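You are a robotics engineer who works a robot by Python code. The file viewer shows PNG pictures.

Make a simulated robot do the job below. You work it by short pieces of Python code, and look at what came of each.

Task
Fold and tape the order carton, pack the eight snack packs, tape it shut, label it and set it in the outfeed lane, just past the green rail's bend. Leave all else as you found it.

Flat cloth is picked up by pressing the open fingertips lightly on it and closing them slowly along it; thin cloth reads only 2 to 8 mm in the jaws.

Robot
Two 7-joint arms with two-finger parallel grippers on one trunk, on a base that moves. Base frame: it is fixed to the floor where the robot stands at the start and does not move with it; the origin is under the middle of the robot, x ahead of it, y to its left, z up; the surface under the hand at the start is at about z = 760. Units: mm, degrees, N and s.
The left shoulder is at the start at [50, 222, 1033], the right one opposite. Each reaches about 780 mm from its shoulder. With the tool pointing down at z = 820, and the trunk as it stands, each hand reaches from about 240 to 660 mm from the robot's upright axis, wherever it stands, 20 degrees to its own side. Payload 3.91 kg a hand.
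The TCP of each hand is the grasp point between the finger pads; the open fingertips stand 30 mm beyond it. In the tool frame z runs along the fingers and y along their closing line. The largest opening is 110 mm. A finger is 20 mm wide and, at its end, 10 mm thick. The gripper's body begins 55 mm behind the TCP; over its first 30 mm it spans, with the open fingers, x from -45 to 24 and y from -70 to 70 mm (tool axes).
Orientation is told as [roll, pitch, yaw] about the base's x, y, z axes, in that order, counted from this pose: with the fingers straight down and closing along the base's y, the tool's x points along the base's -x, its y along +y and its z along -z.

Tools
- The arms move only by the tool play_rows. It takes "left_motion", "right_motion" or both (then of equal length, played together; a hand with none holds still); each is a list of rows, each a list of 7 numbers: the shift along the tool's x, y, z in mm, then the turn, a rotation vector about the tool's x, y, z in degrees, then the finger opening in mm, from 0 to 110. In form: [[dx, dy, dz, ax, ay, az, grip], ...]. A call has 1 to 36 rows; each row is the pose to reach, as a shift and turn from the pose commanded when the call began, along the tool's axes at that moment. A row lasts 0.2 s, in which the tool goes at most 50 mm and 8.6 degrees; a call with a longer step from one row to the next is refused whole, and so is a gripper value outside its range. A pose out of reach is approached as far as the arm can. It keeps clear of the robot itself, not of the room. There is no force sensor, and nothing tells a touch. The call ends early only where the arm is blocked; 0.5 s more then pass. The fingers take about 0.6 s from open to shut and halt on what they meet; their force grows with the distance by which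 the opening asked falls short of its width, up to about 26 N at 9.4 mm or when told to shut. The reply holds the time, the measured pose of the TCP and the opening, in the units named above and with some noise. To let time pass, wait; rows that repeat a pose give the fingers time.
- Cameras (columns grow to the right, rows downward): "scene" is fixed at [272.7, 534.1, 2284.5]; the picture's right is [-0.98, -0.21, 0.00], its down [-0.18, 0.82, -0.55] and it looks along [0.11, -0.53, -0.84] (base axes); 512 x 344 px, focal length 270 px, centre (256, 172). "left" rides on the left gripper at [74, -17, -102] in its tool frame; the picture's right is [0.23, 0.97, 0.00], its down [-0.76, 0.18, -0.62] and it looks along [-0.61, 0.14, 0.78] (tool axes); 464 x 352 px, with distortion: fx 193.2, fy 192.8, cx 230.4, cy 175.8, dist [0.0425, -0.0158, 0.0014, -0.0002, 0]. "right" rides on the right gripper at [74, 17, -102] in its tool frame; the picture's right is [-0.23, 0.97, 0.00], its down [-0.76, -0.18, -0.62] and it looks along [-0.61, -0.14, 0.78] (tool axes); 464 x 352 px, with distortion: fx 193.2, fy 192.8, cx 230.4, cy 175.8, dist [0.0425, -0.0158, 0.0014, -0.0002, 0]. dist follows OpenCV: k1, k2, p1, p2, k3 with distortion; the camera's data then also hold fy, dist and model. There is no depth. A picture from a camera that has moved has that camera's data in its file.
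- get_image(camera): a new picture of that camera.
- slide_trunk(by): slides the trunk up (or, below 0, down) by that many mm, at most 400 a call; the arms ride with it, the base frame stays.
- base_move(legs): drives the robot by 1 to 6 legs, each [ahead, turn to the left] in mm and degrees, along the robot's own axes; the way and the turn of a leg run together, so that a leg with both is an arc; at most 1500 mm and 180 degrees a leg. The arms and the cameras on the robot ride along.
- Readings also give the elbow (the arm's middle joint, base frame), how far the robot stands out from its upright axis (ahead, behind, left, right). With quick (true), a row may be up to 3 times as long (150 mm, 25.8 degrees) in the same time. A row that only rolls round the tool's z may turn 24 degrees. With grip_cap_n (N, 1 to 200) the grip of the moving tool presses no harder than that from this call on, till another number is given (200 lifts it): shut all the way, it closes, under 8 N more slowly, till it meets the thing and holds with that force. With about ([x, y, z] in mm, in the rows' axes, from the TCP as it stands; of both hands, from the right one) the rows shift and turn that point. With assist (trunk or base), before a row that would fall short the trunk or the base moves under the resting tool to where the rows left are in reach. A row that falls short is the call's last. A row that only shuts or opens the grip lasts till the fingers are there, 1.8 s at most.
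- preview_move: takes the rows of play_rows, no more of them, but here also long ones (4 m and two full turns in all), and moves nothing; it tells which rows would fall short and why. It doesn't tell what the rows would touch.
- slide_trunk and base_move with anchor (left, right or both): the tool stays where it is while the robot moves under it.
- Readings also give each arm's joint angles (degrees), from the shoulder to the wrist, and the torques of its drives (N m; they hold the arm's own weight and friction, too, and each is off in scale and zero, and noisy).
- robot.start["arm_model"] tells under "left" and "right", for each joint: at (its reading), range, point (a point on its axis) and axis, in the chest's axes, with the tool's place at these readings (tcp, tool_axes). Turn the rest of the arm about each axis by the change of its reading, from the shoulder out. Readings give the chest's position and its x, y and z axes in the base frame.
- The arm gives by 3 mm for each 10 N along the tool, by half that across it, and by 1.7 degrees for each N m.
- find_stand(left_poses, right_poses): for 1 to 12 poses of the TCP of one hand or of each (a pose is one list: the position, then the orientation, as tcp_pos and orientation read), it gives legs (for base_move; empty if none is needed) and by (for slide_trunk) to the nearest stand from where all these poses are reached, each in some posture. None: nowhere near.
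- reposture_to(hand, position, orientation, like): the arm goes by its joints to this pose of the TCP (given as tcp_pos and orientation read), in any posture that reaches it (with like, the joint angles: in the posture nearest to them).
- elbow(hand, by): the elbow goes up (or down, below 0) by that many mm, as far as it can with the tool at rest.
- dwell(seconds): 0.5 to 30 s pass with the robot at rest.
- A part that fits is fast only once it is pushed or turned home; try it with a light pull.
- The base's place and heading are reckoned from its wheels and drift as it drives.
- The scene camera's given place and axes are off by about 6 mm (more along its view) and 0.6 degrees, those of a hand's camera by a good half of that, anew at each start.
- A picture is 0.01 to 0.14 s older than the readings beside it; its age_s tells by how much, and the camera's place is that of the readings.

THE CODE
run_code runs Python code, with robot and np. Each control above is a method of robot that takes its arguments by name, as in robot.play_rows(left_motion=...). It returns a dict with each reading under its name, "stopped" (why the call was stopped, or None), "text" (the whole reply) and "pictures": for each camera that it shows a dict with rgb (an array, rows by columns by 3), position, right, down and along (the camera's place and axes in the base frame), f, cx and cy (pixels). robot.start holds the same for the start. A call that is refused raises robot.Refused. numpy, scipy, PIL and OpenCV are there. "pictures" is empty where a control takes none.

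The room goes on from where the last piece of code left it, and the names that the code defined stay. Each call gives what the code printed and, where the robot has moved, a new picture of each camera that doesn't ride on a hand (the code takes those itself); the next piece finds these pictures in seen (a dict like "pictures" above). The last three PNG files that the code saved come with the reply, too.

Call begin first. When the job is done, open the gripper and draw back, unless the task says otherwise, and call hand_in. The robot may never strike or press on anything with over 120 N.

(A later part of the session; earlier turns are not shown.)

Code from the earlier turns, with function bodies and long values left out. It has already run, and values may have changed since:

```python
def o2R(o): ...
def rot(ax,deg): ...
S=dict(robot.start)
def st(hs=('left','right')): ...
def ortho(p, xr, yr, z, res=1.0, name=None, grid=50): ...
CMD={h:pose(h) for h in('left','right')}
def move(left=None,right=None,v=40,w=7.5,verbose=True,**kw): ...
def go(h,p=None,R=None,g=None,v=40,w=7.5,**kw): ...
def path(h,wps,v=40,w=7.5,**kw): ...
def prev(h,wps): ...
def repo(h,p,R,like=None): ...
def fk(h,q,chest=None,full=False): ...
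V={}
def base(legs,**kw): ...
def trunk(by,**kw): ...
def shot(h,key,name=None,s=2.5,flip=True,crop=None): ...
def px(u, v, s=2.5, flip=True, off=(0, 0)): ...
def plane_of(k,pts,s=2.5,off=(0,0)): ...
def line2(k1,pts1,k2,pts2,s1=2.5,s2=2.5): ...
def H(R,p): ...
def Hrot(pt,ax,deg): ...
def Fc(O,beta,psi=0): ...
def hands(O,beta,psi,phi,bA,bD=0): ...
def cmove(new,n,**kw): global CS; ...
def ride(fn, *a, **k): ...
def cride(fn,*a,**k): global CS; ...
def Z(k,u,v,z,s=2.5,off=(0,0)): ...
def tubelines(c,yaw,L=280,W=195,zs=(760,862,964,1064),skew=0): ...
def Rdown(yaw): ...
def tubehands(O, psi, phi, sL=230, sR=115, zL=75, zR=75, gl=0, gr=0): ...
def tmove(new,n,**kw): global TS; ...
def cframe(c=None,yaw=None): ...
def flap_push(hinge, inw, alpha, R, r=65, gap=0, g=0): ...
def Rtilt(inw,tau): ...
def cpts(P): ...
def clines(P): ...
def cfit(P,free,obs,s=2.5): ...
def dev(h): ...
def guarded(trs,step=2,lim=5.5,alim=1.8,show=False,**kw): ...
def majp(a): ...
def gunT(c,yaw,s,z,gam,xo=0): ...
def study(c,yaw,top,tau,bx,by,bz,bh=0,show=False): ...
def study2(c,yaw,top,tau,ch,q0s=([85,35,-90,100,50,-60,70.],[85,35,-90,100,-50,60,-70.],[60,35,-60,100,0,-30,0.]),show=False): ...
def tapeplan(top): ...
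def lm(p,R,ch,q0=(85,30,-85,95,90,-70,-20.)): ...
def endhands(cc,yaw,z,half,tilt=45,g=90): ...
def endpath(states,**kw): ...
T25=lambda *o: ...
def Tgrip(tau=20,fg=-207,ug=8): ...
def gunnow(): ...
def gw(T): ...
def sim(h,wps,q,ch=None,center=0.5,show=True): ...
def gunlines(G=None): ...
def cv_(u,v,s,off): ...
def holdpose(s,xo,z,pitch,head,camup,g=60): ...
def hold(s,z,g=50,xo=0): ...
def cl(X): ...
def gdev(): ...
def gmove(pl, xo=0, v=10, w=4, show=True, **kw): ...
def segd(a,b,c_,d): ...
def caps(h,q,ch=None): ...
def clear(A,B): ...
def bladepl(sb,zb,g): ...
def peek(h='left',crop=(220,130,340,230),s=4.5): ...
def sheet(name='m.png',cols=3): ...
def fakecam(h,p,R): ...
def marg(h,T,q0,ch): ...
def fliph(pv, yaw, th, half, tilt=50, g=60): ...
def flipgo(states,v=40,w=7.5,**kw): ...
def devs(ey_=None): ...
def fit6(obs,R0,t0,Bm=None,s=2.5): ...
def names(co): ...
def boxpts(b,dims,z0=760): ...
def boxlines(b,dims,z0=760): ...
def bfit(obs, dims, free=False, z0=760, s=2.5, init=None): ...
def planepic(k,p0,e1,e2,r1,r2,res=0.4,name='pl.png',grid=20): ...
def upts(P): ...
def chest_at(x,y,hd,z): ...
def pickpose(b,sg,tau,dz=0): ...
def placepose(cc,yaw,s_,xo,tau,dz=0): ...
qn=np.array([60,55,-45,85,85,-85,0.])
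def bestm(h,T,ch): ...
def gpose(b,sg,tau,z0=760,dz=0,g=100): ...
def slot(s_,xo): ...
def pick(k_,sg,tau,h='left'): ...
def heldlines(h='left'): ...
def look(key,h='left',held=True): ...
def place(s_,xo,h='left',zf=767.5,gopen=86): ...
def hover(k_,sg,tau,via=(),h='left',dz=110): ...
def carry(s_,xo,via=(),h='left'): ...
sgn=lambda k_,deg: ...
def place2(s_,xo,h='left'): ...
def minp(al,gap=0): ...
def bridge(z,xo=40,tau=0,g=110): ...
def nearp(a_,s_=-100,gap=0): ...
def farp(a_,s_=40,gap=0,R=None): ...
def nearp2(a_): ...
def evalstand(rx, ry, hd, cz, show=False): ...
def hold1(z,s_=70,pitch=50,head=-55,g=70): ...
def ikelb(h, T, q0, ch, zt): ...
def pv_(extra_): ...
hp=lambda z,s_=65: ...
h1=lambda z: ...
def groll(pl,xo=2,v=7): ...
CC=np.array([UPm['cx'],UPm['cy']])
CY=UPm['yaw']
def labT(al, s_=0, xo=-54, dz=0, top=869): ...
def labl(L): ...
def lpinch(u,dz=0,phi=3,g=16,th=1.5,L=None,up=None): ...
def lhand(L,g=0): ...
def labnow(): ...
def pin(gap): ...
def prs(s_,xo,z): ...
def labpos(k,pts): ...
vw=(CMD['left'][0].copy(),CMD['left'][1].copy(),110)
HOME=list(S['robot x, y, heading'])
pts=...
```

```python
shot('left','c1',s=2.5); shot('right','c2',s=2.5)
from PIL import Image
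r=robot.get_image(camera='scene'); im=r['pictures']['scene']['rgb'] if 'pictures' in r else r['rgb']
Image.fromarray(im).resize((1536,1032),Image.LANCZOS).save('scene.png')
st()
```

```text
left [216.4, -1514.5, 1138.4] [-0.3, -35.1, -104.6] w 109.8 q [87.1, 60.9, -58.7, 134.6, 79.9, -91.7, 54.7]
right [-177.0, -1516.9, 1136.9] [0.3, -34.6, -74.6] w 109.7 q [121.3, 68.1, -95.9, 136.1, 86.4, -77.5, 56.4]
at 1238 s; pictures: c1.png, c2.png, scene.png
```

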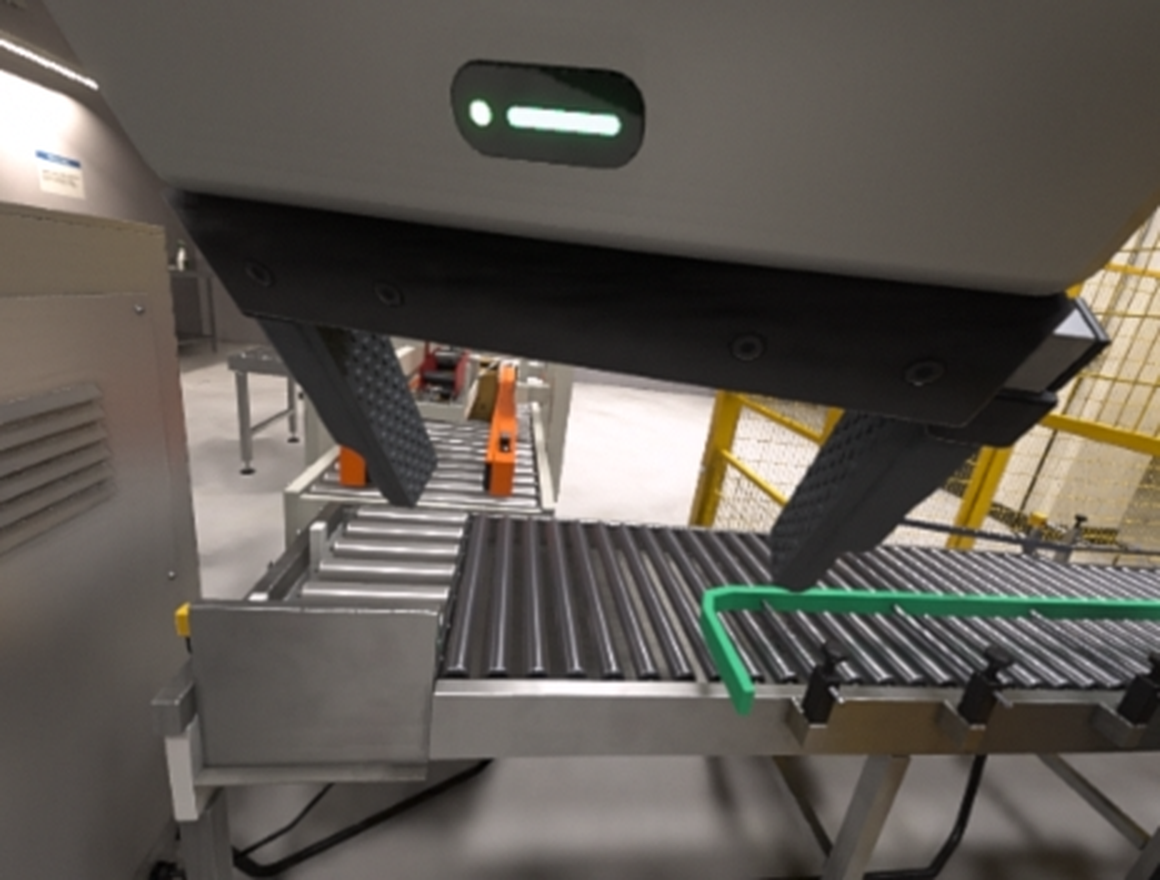

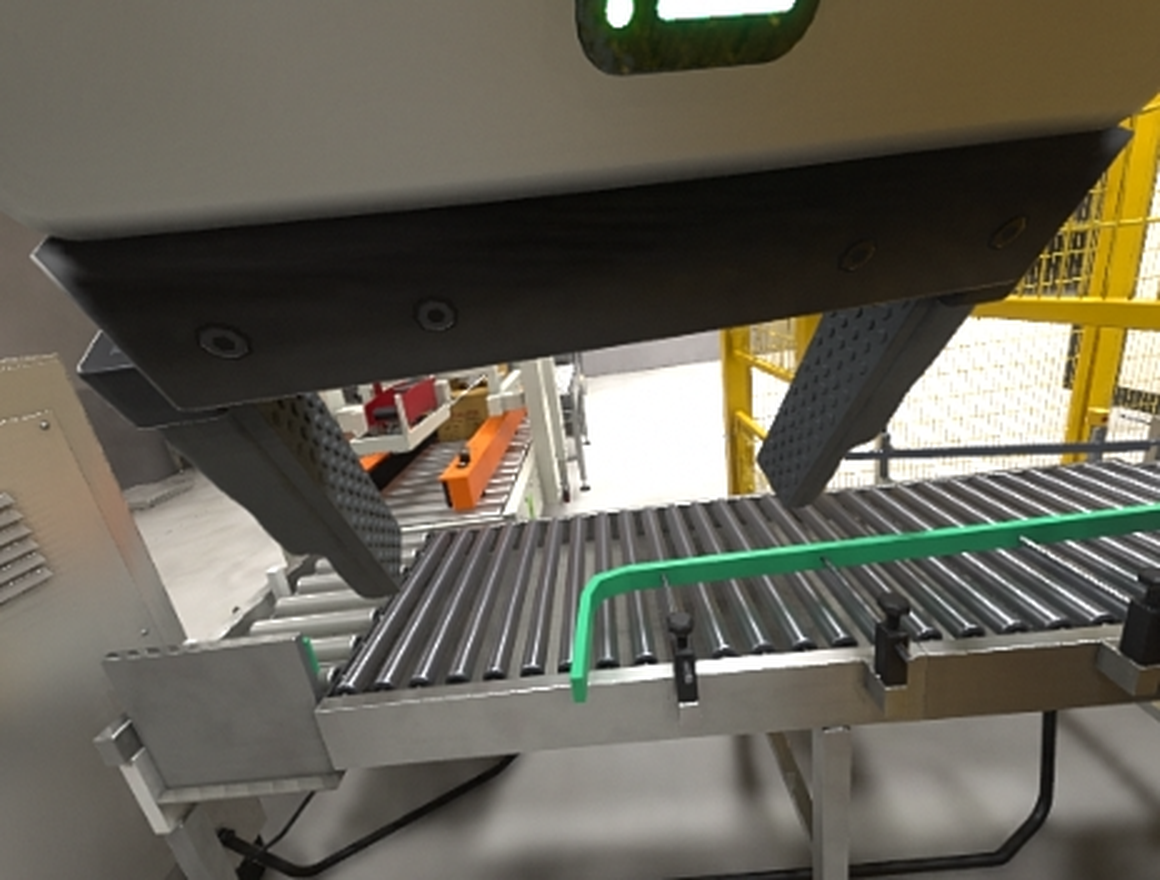

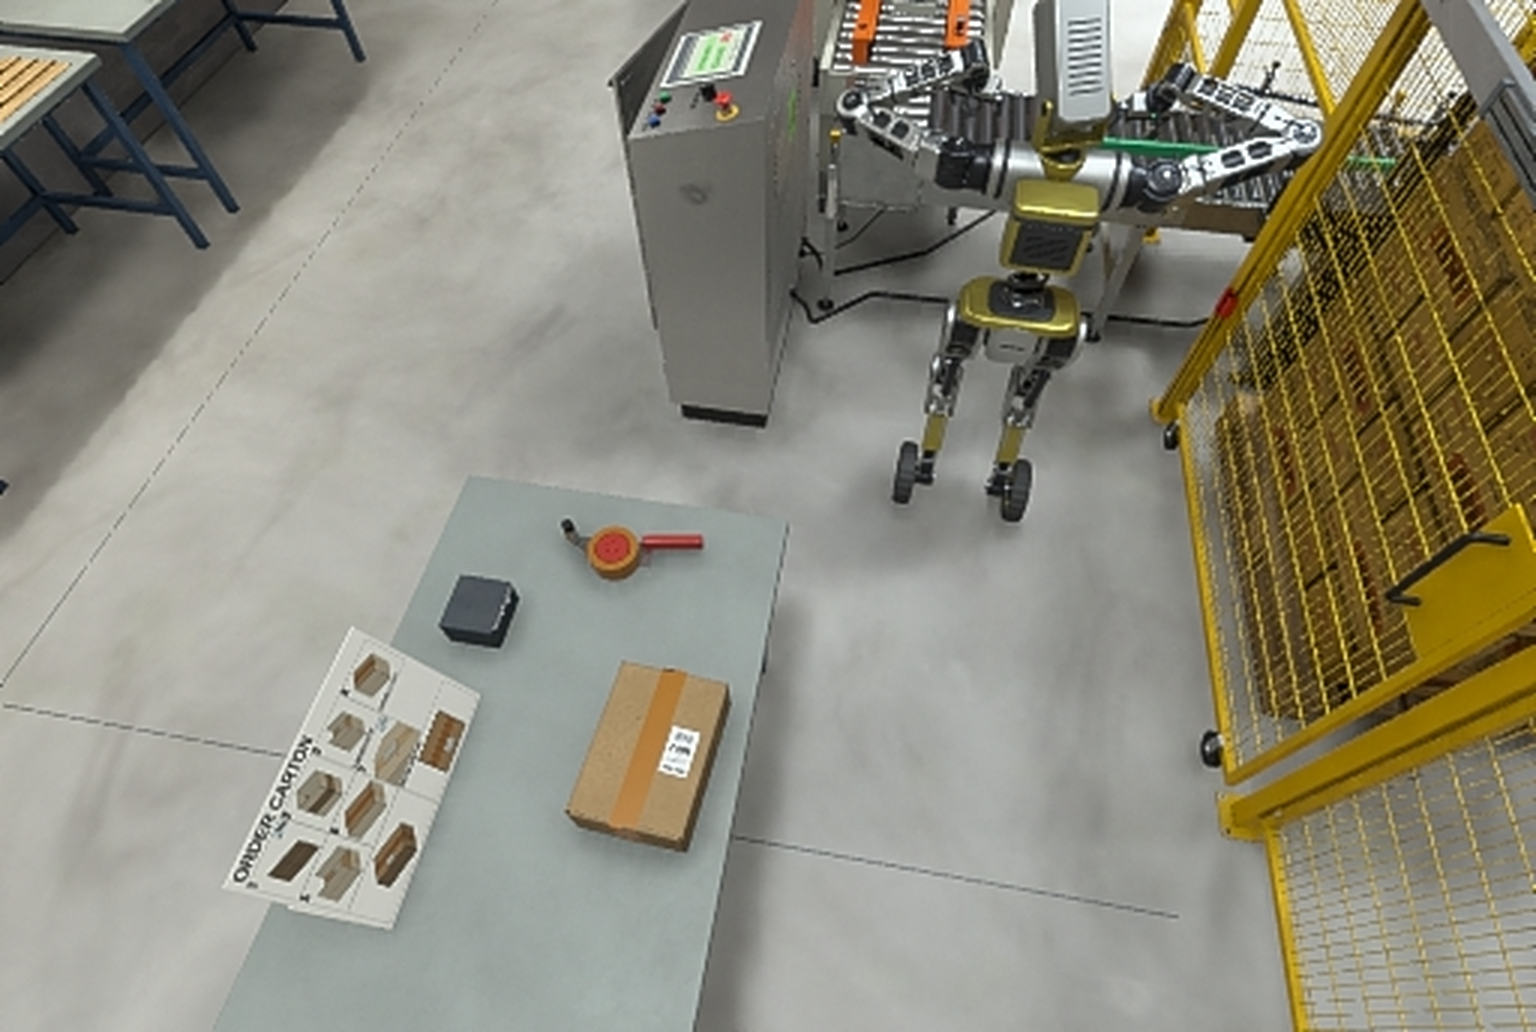

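```python
print(S['text'][-1500:] if isinstance(S,dict) and 'text' in S else S.keys())
for yaw in (-100,-120,-140):
    print(yaw, prev('right',[(np.array([-200,-1480,1150.]),o2R([0,-40,yaw]),110)]))
```

```text
t: 0.0
left_tcp_pos: [384.4, 362.6, 950.4]
left_orientation: [0.2, 0.0, 0.0]
left_width: 110.2
left_joint angles: [-20.2, 120.0, 23.0, 107.4, 116.9, -81.9, 26.8]
left_joint torques: [6.55, 10.72, 6.82, -2.2, 0.03, -0.04, 0.04]
left_elbow: [118.1, 477.9, 1171.8]
right_tcp_pos: [403.8, -19.1, 946.3]
right_orientation: [0.0, 0.0, 0.0]
right_width: 110.0
right_joint angles: [88.1, 14.9, -68.1, 96.4, -89.5, 111.5, -98.8]
right_joint torques: [8.93, -0.07, 5.08, -0.12, -0.01, 0.04, -0.05]
right_elbow: [343.5, -284.0, 1034.3]
trunk travel left (down, up): [-275.0, 207.0]
robot x, y, heading: [0.3, -0.4, 0.4]
stands out: [448.0, 293.0, 549.0, 343.0]
chest position: [-0.4, -0.5, 1033.2]
chest axes: [[1.0, 0.0, 0.0], [0.0, 1.0, 0.0], [0.0, 0.0, 1.0]]
right hand would fall short: row 1 (row 1: joint 4 at its end (1 is at the shoulder); short by 9.0 mm and 5.0 degrees; the last pose is in reach with the trunk moved by -50.0 mm; with assist the robot looks for a place from which the rows are in reach)
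-100 {'stopped': None, 'text': 'right hand would fall short: row 1 (row 1: joint 4 at its end (1 is at the shoulder); short by 9.0 mm and 5.0 degrees; the last pose is in reach with the trunk moved by -50.0 mm; with assist the robot looks for a place from which the rows are in reach)', 'right hand would fall short': 'row 1 (row 1: joint 4 at its end (1 is at the shoulder); short by 9.0 mm and 5.0 degrees; the last pose is in reach with the trunk moved by -50.0 mm; with assist the robot looks for a place from which the rows are in reach)', 'pictures': {}}
every row is in reach
-120 {'stopped': None, 'text': 'every row is in reach', 'every row is in reach': '', 'pictures': {}}
every row is in reach
-140 {'stopped': None, 'text': 'every row is in reach', 'every row is in reach': '', 'pictures': {}}
at 1238 s; pictures: scene
```

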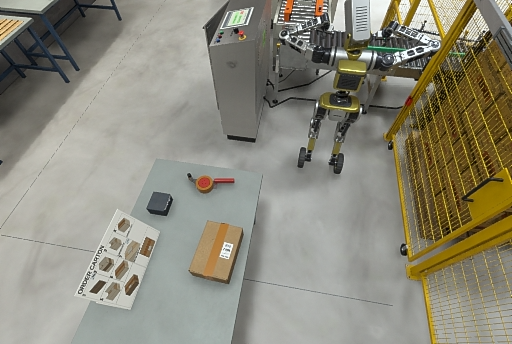

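```python
print(S['stands out'],S['trunk travel left (down, up)'],S['chest position'],S['right_elbow'],S['left_elbow'])
go('right',np.array([-200,-1490,1140.]),o2R([0,-42,-130]),110)
shot('right','c3',s=2.5)
print(S['stands out'],S['right_elbow'])
```

```text
[435.0, 293.0, 539.0, 550.0] [-423.0, 60.0] [17.6, -1126.9, 1181.4] [-470.1, -1298.4, 1247.0] [496.7, -1323.6, 1183.1]
right at [ -199.9 -1490.3  1140.7] o [   0.4  -42.1 -130.5] w 109.7 err [ 0.1 -0.3  0.7] 0.4deg q [ 131   47 -106  138   85 -106  125]
[435.0, 293.0, 539.0, 491.0] [-398.4, -1356.3, 1318.1]
at 1240 s; pictures: scene, c3.png
```

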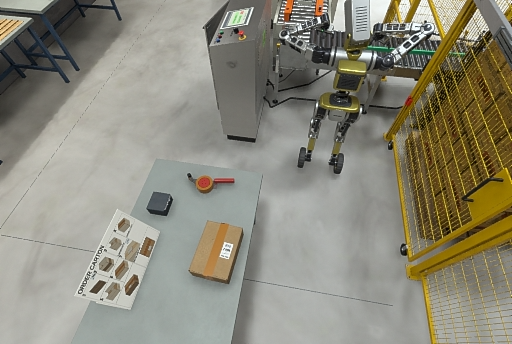

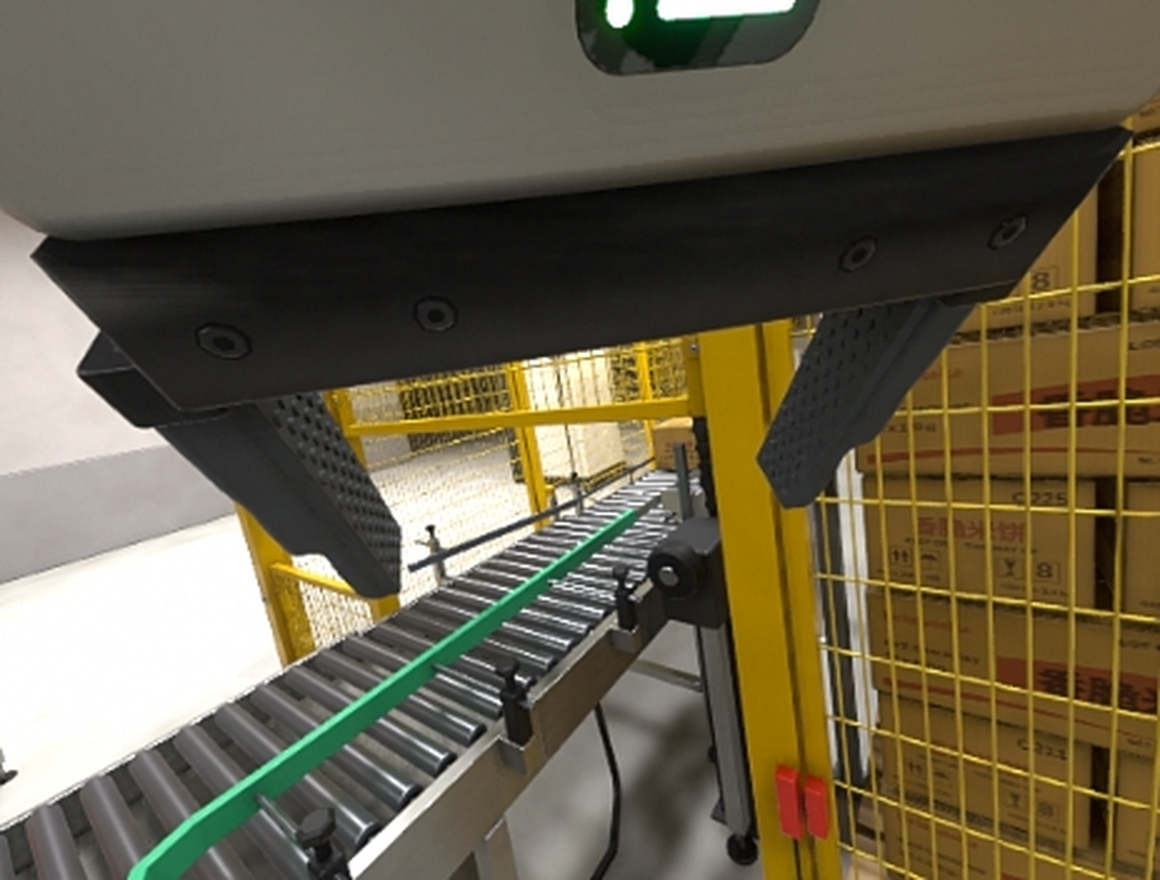

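```python
base([[250,0]])
shot('right','c4',s=2.5); shot('left','c5',s=2.5)
st()
```

```text
base [22.8, -1375.4, -88.6] None [24.5, -1374.3, 1180.7]
left [222.4, -1762.4, 1138.0] [-0.3, -35.1, -104.6] w 109.8 q [87.2, 60.8, -58.6, 134.4, 80.1, -91.8, 54.6]
right [-193.5, -1737.4, 1140.8] [0.2, -42.1, -130.1] w 109.7 q [131.0, 46.9, -106.0, 138.2, 85.3, -105.4, 124.5]
at 1242 s; pictures: scene, c4.png, c5.png
```

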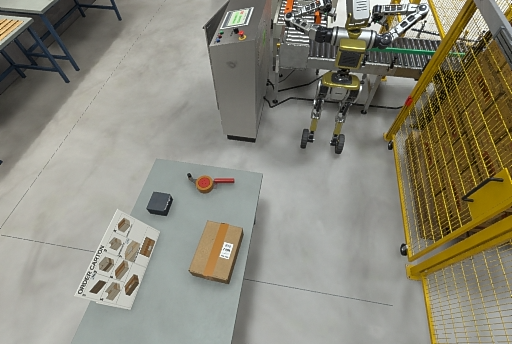

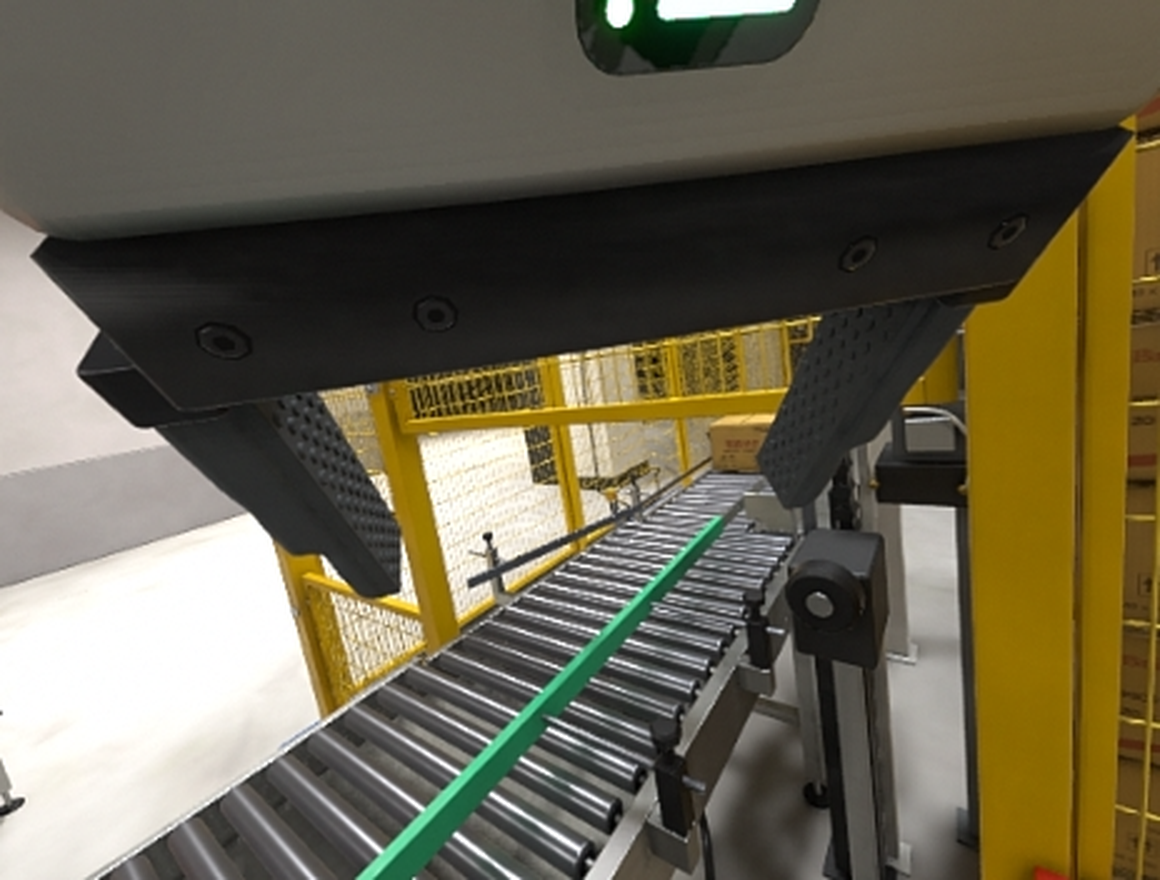

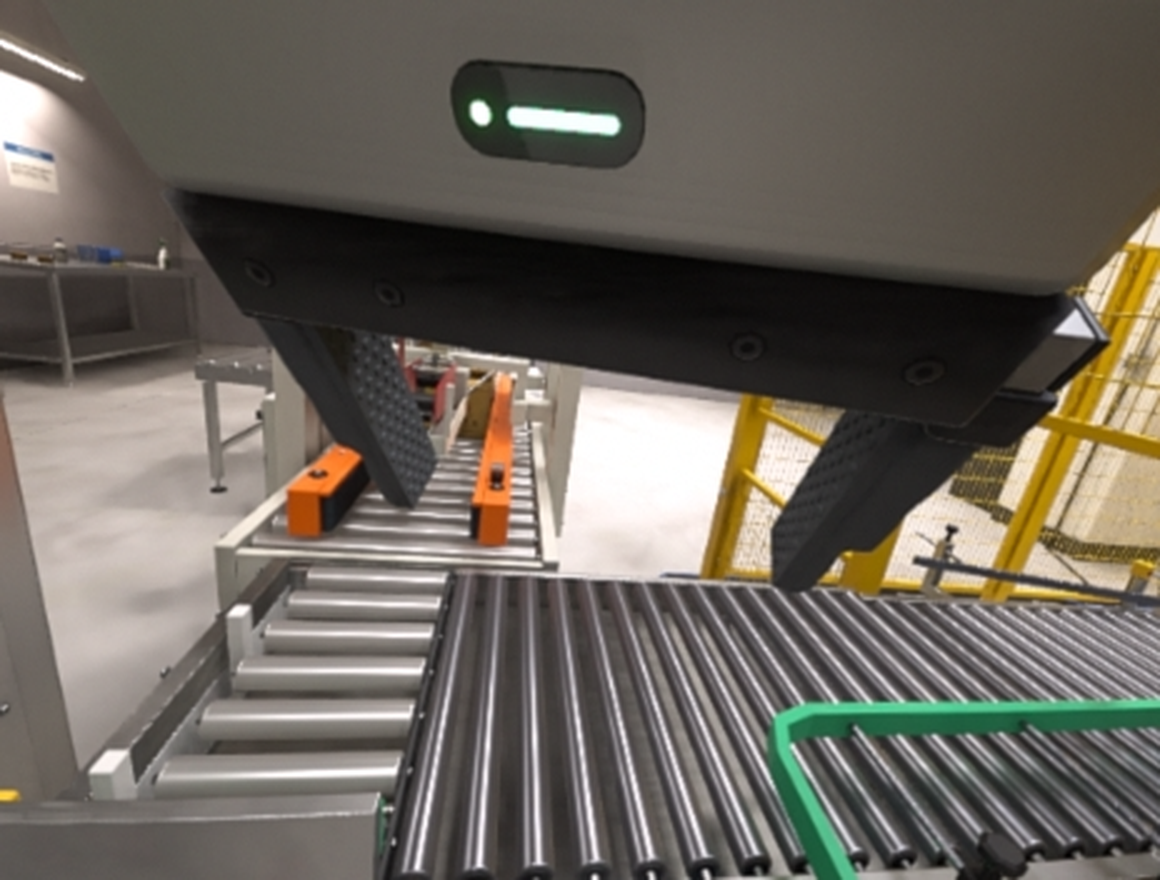

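```python
pts={'hub':((668,576),(820,604)),'crossL':((350,430),(410,428)),'k2':((510,667),(667,728)),'k3':((622,572),(753,595)),'farrail':((411,568),(470,583)),'greenend':((632,513),(722,520)),'red':((785,768),(1040,868))}
for n,(a,b) in pts.items():
    print(n, T25(('c3',)+a,('c4',)+b))
go('right',np.array([-150,-1800,1100.]),o2R([0,-25,-80]),110)
go('left',np.array([150,-1820,1100.]),o2R([0,-25,-112]),110)
shot('right','c6',s=2.5); shot('left','c7',s=2.5)
```

```text
[ -785.3 -1870.    760.6] [0.7, 0.7]
hub [ -785.3 -1870.    760.6]
[ -595.6 -2551.3  1082.5] [2.9, 2.9]
crossL [ -595.6 -2551.3  1082.5]
[ -471.4 -1940.1   761.3] [2.2, 2.2]
k2 [ -471.4 -1940.1   761.3]
[ -773.4 -1963.1   757.9] [1.9, 1.9]
k3 [ -773.4 -1963.1   757.9]
[ -683.5 -2597.9   694.5] [0.4, 0.4]
farrail [ -683.5 -2597.9   694.5]
[-1089.7 -2158.7   742.7] [1.7, 1.7]
greenend [-1089.7 -2158.7   742.7]
[ -661.4 -1646.6   588.2] [1.5, 1.5]
red [ -661.4 -1646.6   588.2]
right at [ -149.2 -1799.4  1100.4] o [  0.1 -25.  -80.1] w 109.7 err [0.8 0.6 0.4] 0.1deg q [ 121   55 -105  125   88  -76   62]
left at [  149.8 -1819.8  1100.6] o [   0.   -25.1 -111.8] w 109.8 err [-0.2  0.2  0.6] 0.2deg q [ 86  41 -67 116  77 -94  48]
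at 1245 s; pictures: scene, c6.png, c7.png
```

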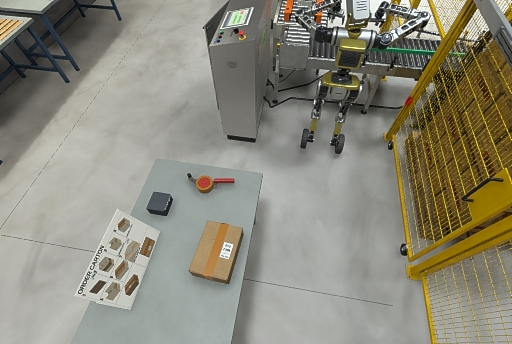

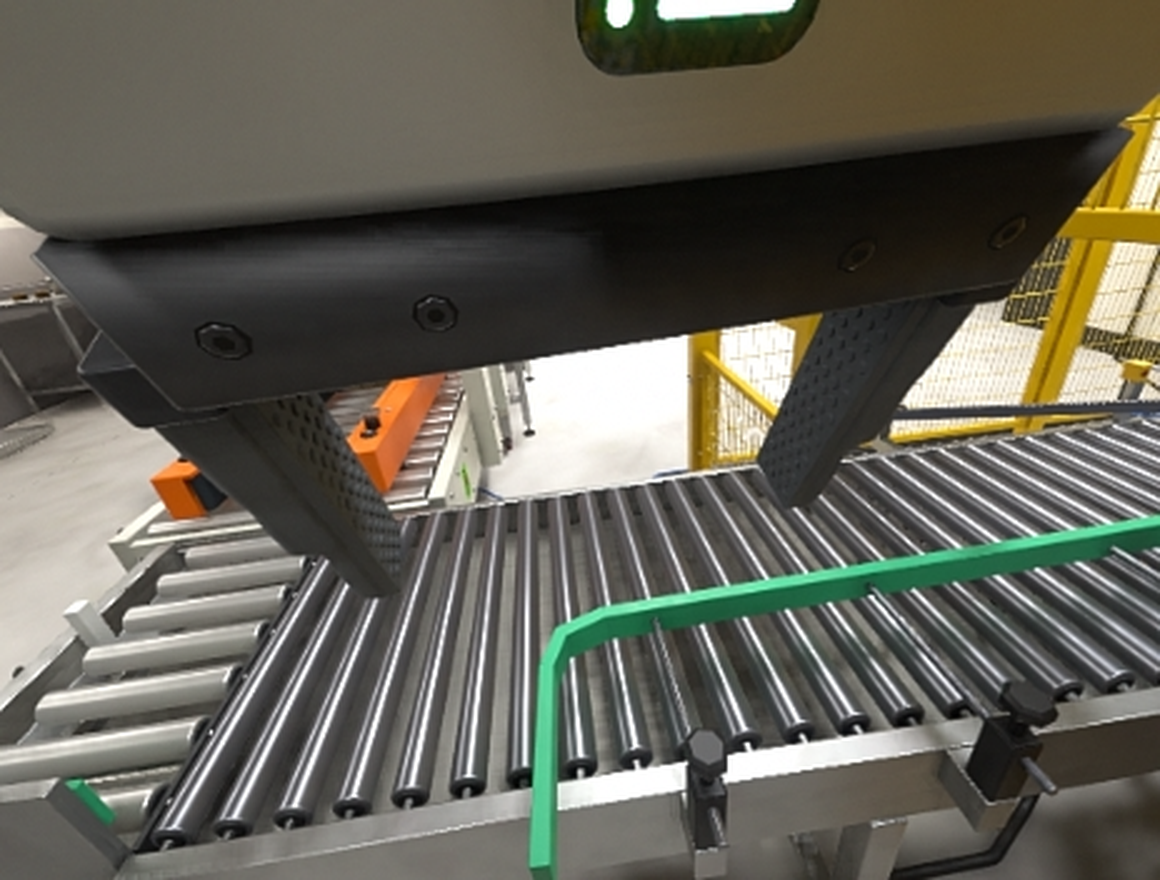

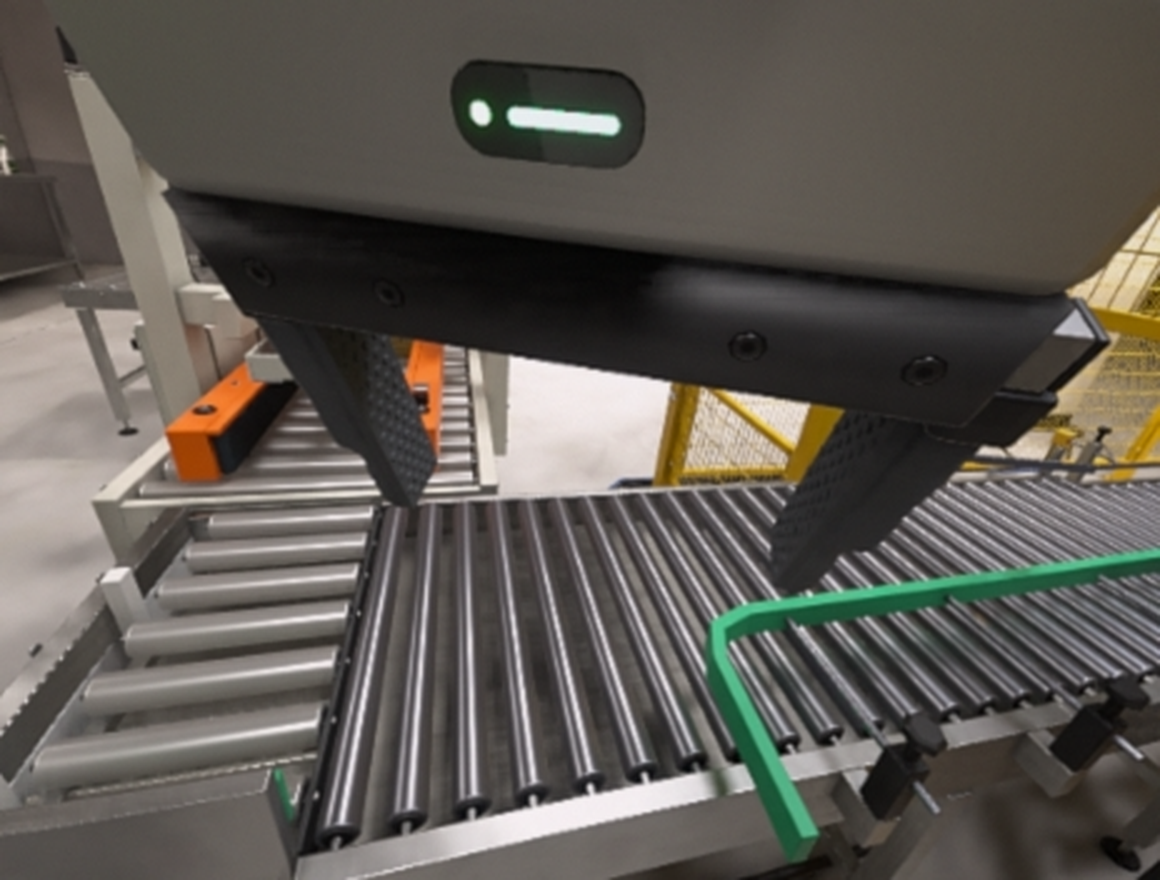

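```python
pts={'r1':((167,840),(338,838)),'r2':((229,829),(406,822)),'r3':((291,818),(471,808)),'r4':((351,808),(533,795)),'r5':((409,798),(591,784)),'r6':((468,789),(645,773)),
'bendA':((558,628),(712,622)),'bendB':((603,607),(745,604)),'rod2':((868,587),(947,597)),'k1':((706,748),(925,733)),'k2':((1027,700),(1128,690)),'end':((540,866),(806,836)),'frameNL':((135,853),(298,857))}
P={}
for n,(a,b) in pts.items():
    P[n]=T25(('c6',)+a,('c7',)+b);print(n)
```

```text
[  302.1 -1964.1   639.2] [0.1, 0.1]
r1
[  247.1 -1970.8   635.1] [0.0, 0.0]
r2
[  189.6 -1976.3   632.3] [0.2, 0.2]
r3
[  130.7 -1979.5   633. ] [0.0, 0.0]
r4
[   72.4 -1981.5   635.2] [0.2, 0.2]
r5
[   14.1 -1985.8   633.1] [0.3, 0.3]
r6
[  -87.4 -2094.    723.4] [0.4, 0.4]
bendA
[ -140.8 -2116.    726.1] [0.2, 0.2]
bendB
[ -457.3 -2127.6   706.7] [0.2, 0.2]
rod2
[ -211.3 -1927.4   759.2] [1.1, 1.1]
k1
[ -472.6 -1944.9   758.5] [0.1, 0.1]
k2
[  -76.2 -1880.9   719.3] [0.4, 0.4]
end
[  332.7 -1957.8   632.7] [0.7, 0.7]
frameNL
at 1245 s; pictures: none, as the robot has not moved
```

```python
for k in ('c6','c7'):
    ortho(V[k],(-750,400),(-2700,-1800),652,res=1.2,name='o_'+k+'.png',grid=100)
ortho(V['c6'],(-750,400),(-2700,-1800),726,res=1.2,name='o_rail.png',grid=100);None
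```

```text
at 1245 s; pictures: o_c6.png, o_c7.png, o_rail.png
```

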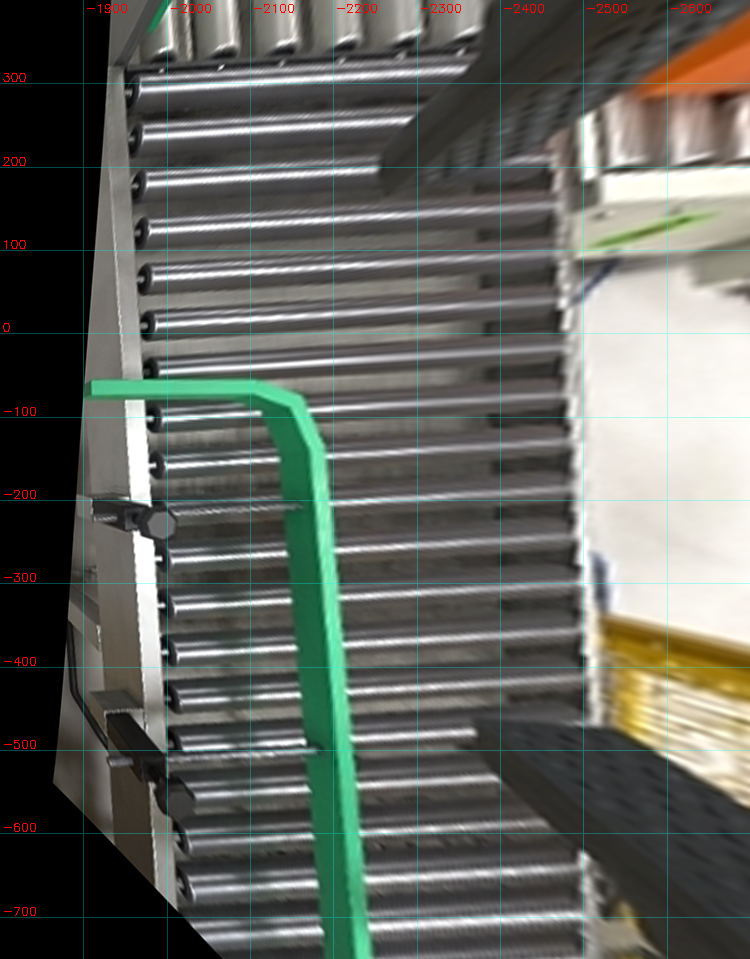

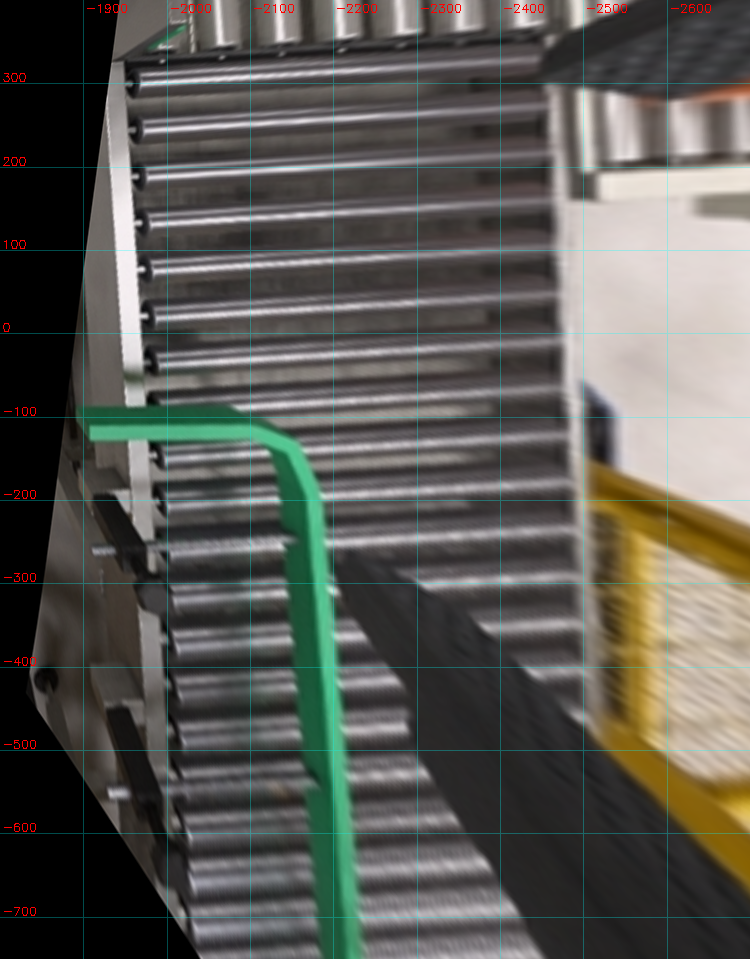

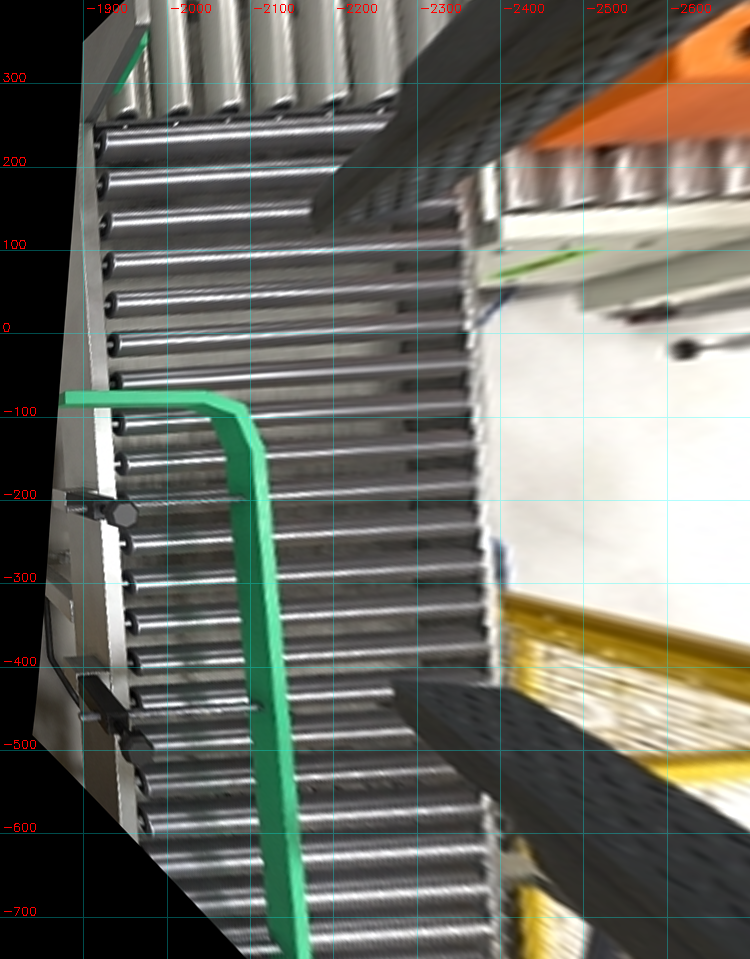

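```python
go('left',np.array([80,-1900,1120.]),o2R([0,-48,-140]),110)
go('right',np.array([-230,-1760,1100.]),o2R([0,-50,-135]),110)
shot('left','c8',s=2.5); shot('right','c9',s=2.5)
print(S['stands out'],S['right_elbow'])
```

```text
left at [   79.3 -1899.7  1122.2] o [   0.1  -48.  -139.8] w 109.8 err [-0.7  0.3  2.2] 0.3deg q [ 79  35 -63 102  75 -65  12]
right at [ -229.8 -1759.5  1100.8] o [   0.7  -50.1 -135.5] w 109.7 err [0.2 0.5 0.8] 0.5deg q [ 126   49 -116  140   68 -107  130]
[596.0, 293.0, 450.0, 502.0] [-405.2, -1610.6, 1297.8]
at 1249 s; pictures: scene, c8.png, c9.png
```

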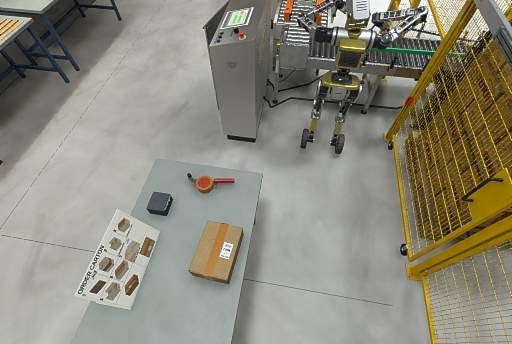

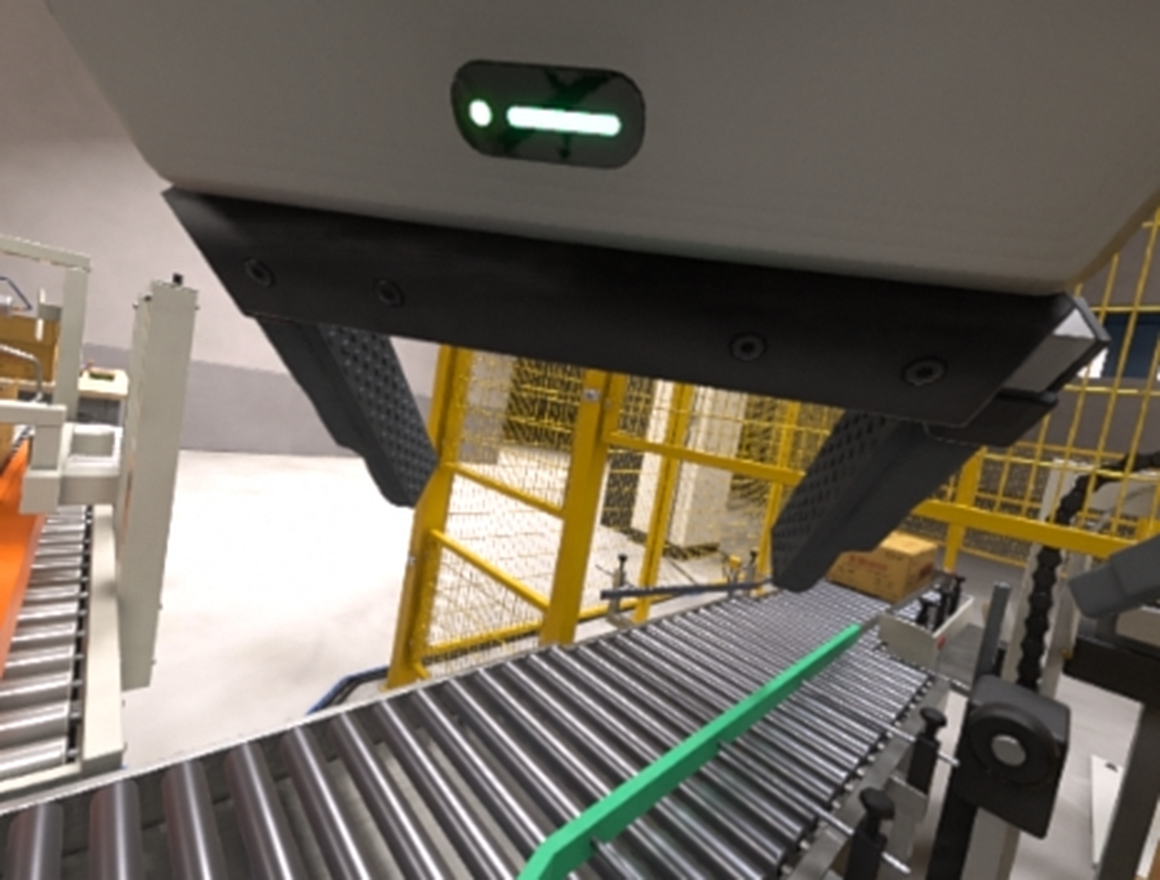

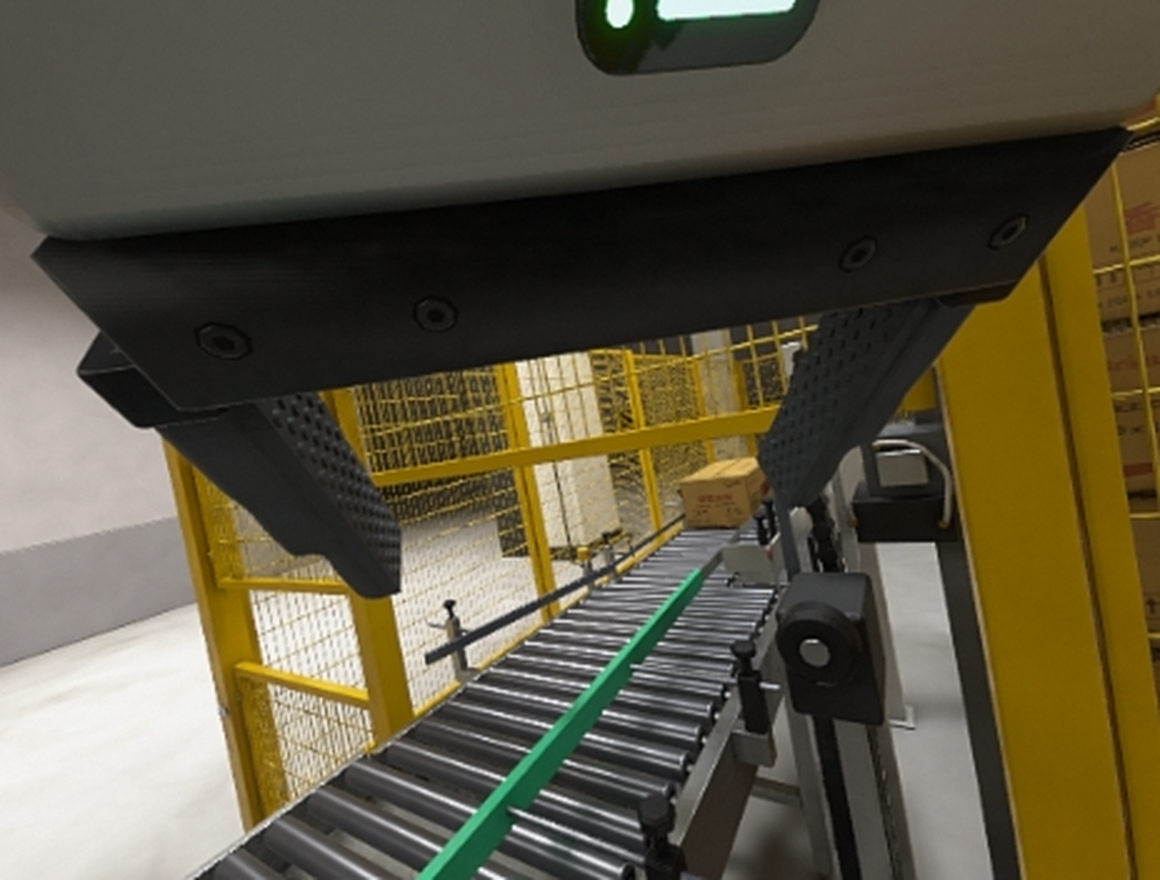

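```python
print(T25(('c8',610,438),('c4',410,428),('c3',350,430),('c9',372,480)))
def ray(k,u,v):
    a=Z(k,u,v,0.);o=np.array(V[k]['position'],float)
    d=a-o
    b=Z(k,u,v,3000.)
    d=d/np.linalg.norm(d)
    if d@np.array(V[k]['along'])<0:d=-d
    return o,d
def vline(obs):
    A=[];b=[]
    for k,u,v in obs:
        o,d=ray(k,u,v);n=np.array([-d[1],d[0]]);n/=np.linalg.norm(n);A.append(n);b.append(n@o[:2])
    x=np.linalg.lstsq(np.array(A),np.array(b),rcond=None)[0];return x.round(),(np.array(A)@x-b).round(1)
print('near post, far edge',vline([('c3',712,450),('c3',765,850),('c4',970,400),('c4',981,850),('c9',945,400),('c9',1012,850)]))
print('near post, gap',vline([('c3',762,350),('c3',808,860),('c4',1078,250),('c4',1076,850),('c9',1045,260),('c9',1128,850)]))
print('gate frame right',vline([('c3',792,330),('c3',835,860),('c4',1135,200),('c4',1118,850),('c9',1088,230)]))
print('far post',vline([('c8',585,470),('c8',556,630),('c4',402,470),('c4',440,640),('c9',378,640),('c9',392,720)]))
for u,v in [(612,445),(700,463),(790,485),(920,517),(1120,558)]:
    o,d=ray('c8',u,v)
    # intersect with plane x=-600+0.055*(-2551-y)
    n=np.array([1,0.055,0]);t=(-600-0.055*2551-n@o)/(n@d);print((o+t*d).round())
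```

```text
[ -639.  -2627.   1076.4] [4.4, 4.5, 10.0, 15.5]
[ -639.  -2627.   1076.4]
Traceback (most recent call last):
  File "code49", line 3, in Z
    def Z(k,u,v,z,s=2.5,off=(0,0)): return onz(V[k],*px(u,v,s,'dist' in V[k],off),z)
                                           ~~~^^^^^^^^^^^^^^^^^^^^^^^^^^^^^^^^^^^^^^
  File "code2", line 34, in onz
    o,d=ray(p,u,v);return o+d*(z-o[2])/d[2]
        ~~~^^^^^^^
  File "code227", line 3, in ray
    a=Z(k,u,v,0.);o=np.array(V[k]['position'],float)
  File "code49", line 3, in Z
    def Z(k,u,v,z,s=2.5,off=(0,0)): return onz(V[k],*px(u,v,s,'dist' in V[k],off),z)
                                               ~^^^
TypeError: unhashable type: 'dict'
at 1249 s; pictures: none, as the robot has not moved
```

```python
import linecache
src=''.join(linecache.getlines('code2'))
i=src.find('def ray')
exec(src[i:src.find('def onz')])
def kray(k,u,v): return ray(V[k],*px(u,v,2.5,True))
def vline_(obs):
    A_=[];b_=[]
    for k,u,v in obs:
        o,d=kray(k,u,v);n=np.array([-d[1],d[0]]);n/=np.linalg.norm(n);A_.append(n);b_.append(n@o[:2])
    x=np.linalg.lstsq(np.array(A_),np.array(b_),rcond=None)[0];return x.round(),(np.array(A_)@x-b_).round(1)
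print('near post, far edge',vline_([('c3',712,450),('c3',765,850),('c4',970,400),('c4',981,850),('c9',945,400),('c9',1012,850)]))
print('near post, gap',vline_([('c3',762,350),('c3',808,860),('c4',1078,250),('c4',1076,850),('c9',1045,260),('c9',1128,850)]))
print('gate frame right',vline_([('c3',792,330),('c3',835,860),('c4',1135,200),('c4',1118,850),('c9',1088,230)]))
print('far post',vline_([('c8',585,470),('c8',556,630),('c4',402,470),('c4',440,640),('c9',378,640),('c9',392,720)]))
for u,v in [(612,445),(700,463),(790,485),(920,517),(1120,558)]:
    o,d=kray('c8',u,v)
    n=np.array([1,0.03,0]);t=(-640-0.03*2627-n@o)/(n@d);print((o+t*d).round())
```

```text
near post, far edge (array([ -669., -1696.]), array([-2.1,  1.6,  4.3,  2. ,  0.6, -6.4]))
near post, gap (array([ -658., -1624.]), array([ 4.6, -4.6, -1.4,  2.7,  1.2, -2.6]))
gate frame right (array([ -672., -1594.]), array([ 4. , -4.1, -0.8,  2.4, -1.6]))
far post (array([ -644., -2710.]), array([ 1.6, -1.5, -3. , -3.3,  4.2,  2. ]))
[ -640. -2624.  1061.]
[ -648. -2376.  1067.]
[ -653. -2193.  1066.]
[ -659. -2006.  1064.]
[ -664. -1818.  1070.]
at 1249 s; pictures: none, as the robot has not moved
```

```python
LY=-86.7
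def lanepos(x,gap=35):
    yr=-2116-7+0.057*(x+140)   # rail far face
    return np.array([x,yr-gap-101])
def evalstand(xb,yb,hd,zc,cc,zs=(720,),half=141,tilt=45,show=False):
    ch=chest_at(xb,yb,hd,zc);out=[]
    for z in zs:
        l,r=endhands(cc,LY,z,half,tilt,90);row=[]
        for h,T in (('left',l),('right',r)):
            m,q=bestm(h,T,ch);cp=caps(h,q,ch)
            xm=min(min(a[0],b[0])-rr for a,b,rr in cp[:2])
            el=fk(h,q,ch,True)[2][3]
            row.append((round(m),round(xm),el.round().astype(int).tolist()))
            if show: print(h,q.round())
        out.append(row)
    return out
print(CC,CY,qn)
cc=lanepos(-300);print(cc)
for xb in (-60,-120,-180):
  for hd in (-80,-88,-96):
    for zc in (900,980):
        print(xb,hd,zc,evalstand(xb,-1660,hd,zc,cc))
```

```text
[570.6 150.7] -1.703991366358277 [ 60.  55. -45.  85.  85. -85.   0.]
[ -300.  -2268.1]
-60 -80 900 [[(-21, -32, [120, -1964, 851]), (-51, -627, [-456, -1982, 868])]]
-60 -80 980 [[(-36, -21, [128, -1956, 891]), (-62, -621, [-450, -1978, 910])]]
-60 -88 900 [[(18, -45, [134, -1996, 838]), (-66, -624, [-426, -1981, 902])]]
-60 -88 980 [[(15, -45, [116, -1986, 892]), (-74, -617, [-423, -1980, 945])]]
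-60 -96 900 [[(34, -45, [167, -2020, 811]), (-80, -614, [-428, -1952, 895])]]
-60 -96 980 [[(32, -45, [159, -2008, 858]), (-94, -610, [-422, -1953, 946])]]
-120 -80 900 [[(7, -44, [62, -1967, 875]), (-21, -642, [-490, -1998, 855])]]
-120 -80 980 [[(-16, -44, [84, -1957, 890]), (-30, -637, [-489, -1990, 901])]]
-120 -88 900 [[(28, -45, [125, -1993, 824]), (-42, -635, [-494, -1973, 860])]]
-120 -88 980 [[(26, -45, [112, -1984, 873]), (-51, -630, [-492, -1966, 906])]]
-120 -96 900 [[(39, -45, [152, -2012, 803]), (-61, -630, [-462, -1965, 897])]]
-120 -96 980 [[(41, -45, [145, -2000, 850]), (-69, -625, [-459, -1963, 940])]]
-180 -80 900 [[(18, -45, [60, -1968, 853]), (11, -649, [-538, -2005, 849])]]
-180 -80 980 [[(9, -44, [30, -1965, 916]), (13, -649, [-510, -2015, 913])]]
-180 -88 900 [[(35, -45, [105, -1985, 818]), (-19, -645, [-528, -1986, 855])]]
-180 -88 980 [[(34, -45, [93, -1977, 866]), (-29, -641, [-527, -1978, 900])]]
-180 -96 900 [[(36, -45, [130, -2001, 800]), (-39, -639, [-497, -1974, 892])]]
-180 -96 980 [[(42, -45, [123, -1989, 848]), (-47, -635, [-496, -1970, 933])]]
at 1249 s; pictures: none, as the robot has not moved
```

```python
go('right',np.array([-170,-1790,1120.]),o2R([0,-25,-85]),110)
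go('left',np.array([220,-1790,1120.]),o2R([0,-25,-105]),110)
base([[-200,0]])
trunk(-230)
print(S['stands out'],S['chest position'],S['robot x, y, heading']);st()
bx,by,hd=S['robot x, y, heading'];Rb=rot([0,0,1],hd)
for p_,o_ in [((330,380,950),(0,-10,-100)),((300,420,950),(0,0,-110)),((350,350,950),(0,0,-120))]:
    T=(np.array([bx,by,0])+Rb@np.array(p_,float),Rb@o2R(list(o_)),110)
    print(prev('left',[T])['text'])
```

```text
right at [ -170.4 -1790.4  1119.3] o [  0.2 -25.2 -84.9] w 109.7 err [-0.4 -0.4 -0.7] 0.3deg q [ 127   58 -107  126   91  -79   64]
left at [  219.2 -1789.4  1120.9] o [  -0.1  -25.1 -105.1] w 109.8 err [-0.8  0.6  0.9] 0.2deg q [ 86  54 -62 123  82 -97  50]
base [16.2, -1182.6, -88.6] None [19.1, -1178.3, 1186.4]
trunk [20.3, -1178.7, 958.4] None [-198.0, 285.0]
[459.0, 293.0, 520.0, 529.0] [20.3, -1178.7, 958.4] [16.2, -1182.1, -88.6]
left [215.7, -1594.9, 891.7] [0.0, -25.1, -105.1] w 109.8 q [85.6, 54.0, -61.9, 123.5, 81.6, -96.2, 49.6]
right [-175.4, -1593.6, 891.3] [0.3, -25.3, -85.2] w 109.7 q [126.2, 58.3, -107.8, 126.9, 90.1, -78.2, 64.5]
every row is in reach
every row is in reach
left hand would fall short: row 1 (row 1: joint 1, 6 at its end (1 is at the shoulder); short by 11.0 mm and 4.0 degrees; another posture of the arm reaches the last pose; with assist the robot looks for a place from which the rows are in reach)
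left hand would fall short: row 1 (row 1: joint 1, 6 at its end (1 is at the shoulder); short by 11.0 mm and 4.0 degrees; another posture of the arm reaches the last pose; with assist the robot looks for a place from which the rows are in reach)
every row is in reach
every row is in reach
at 1258 s; pictures: scene
```

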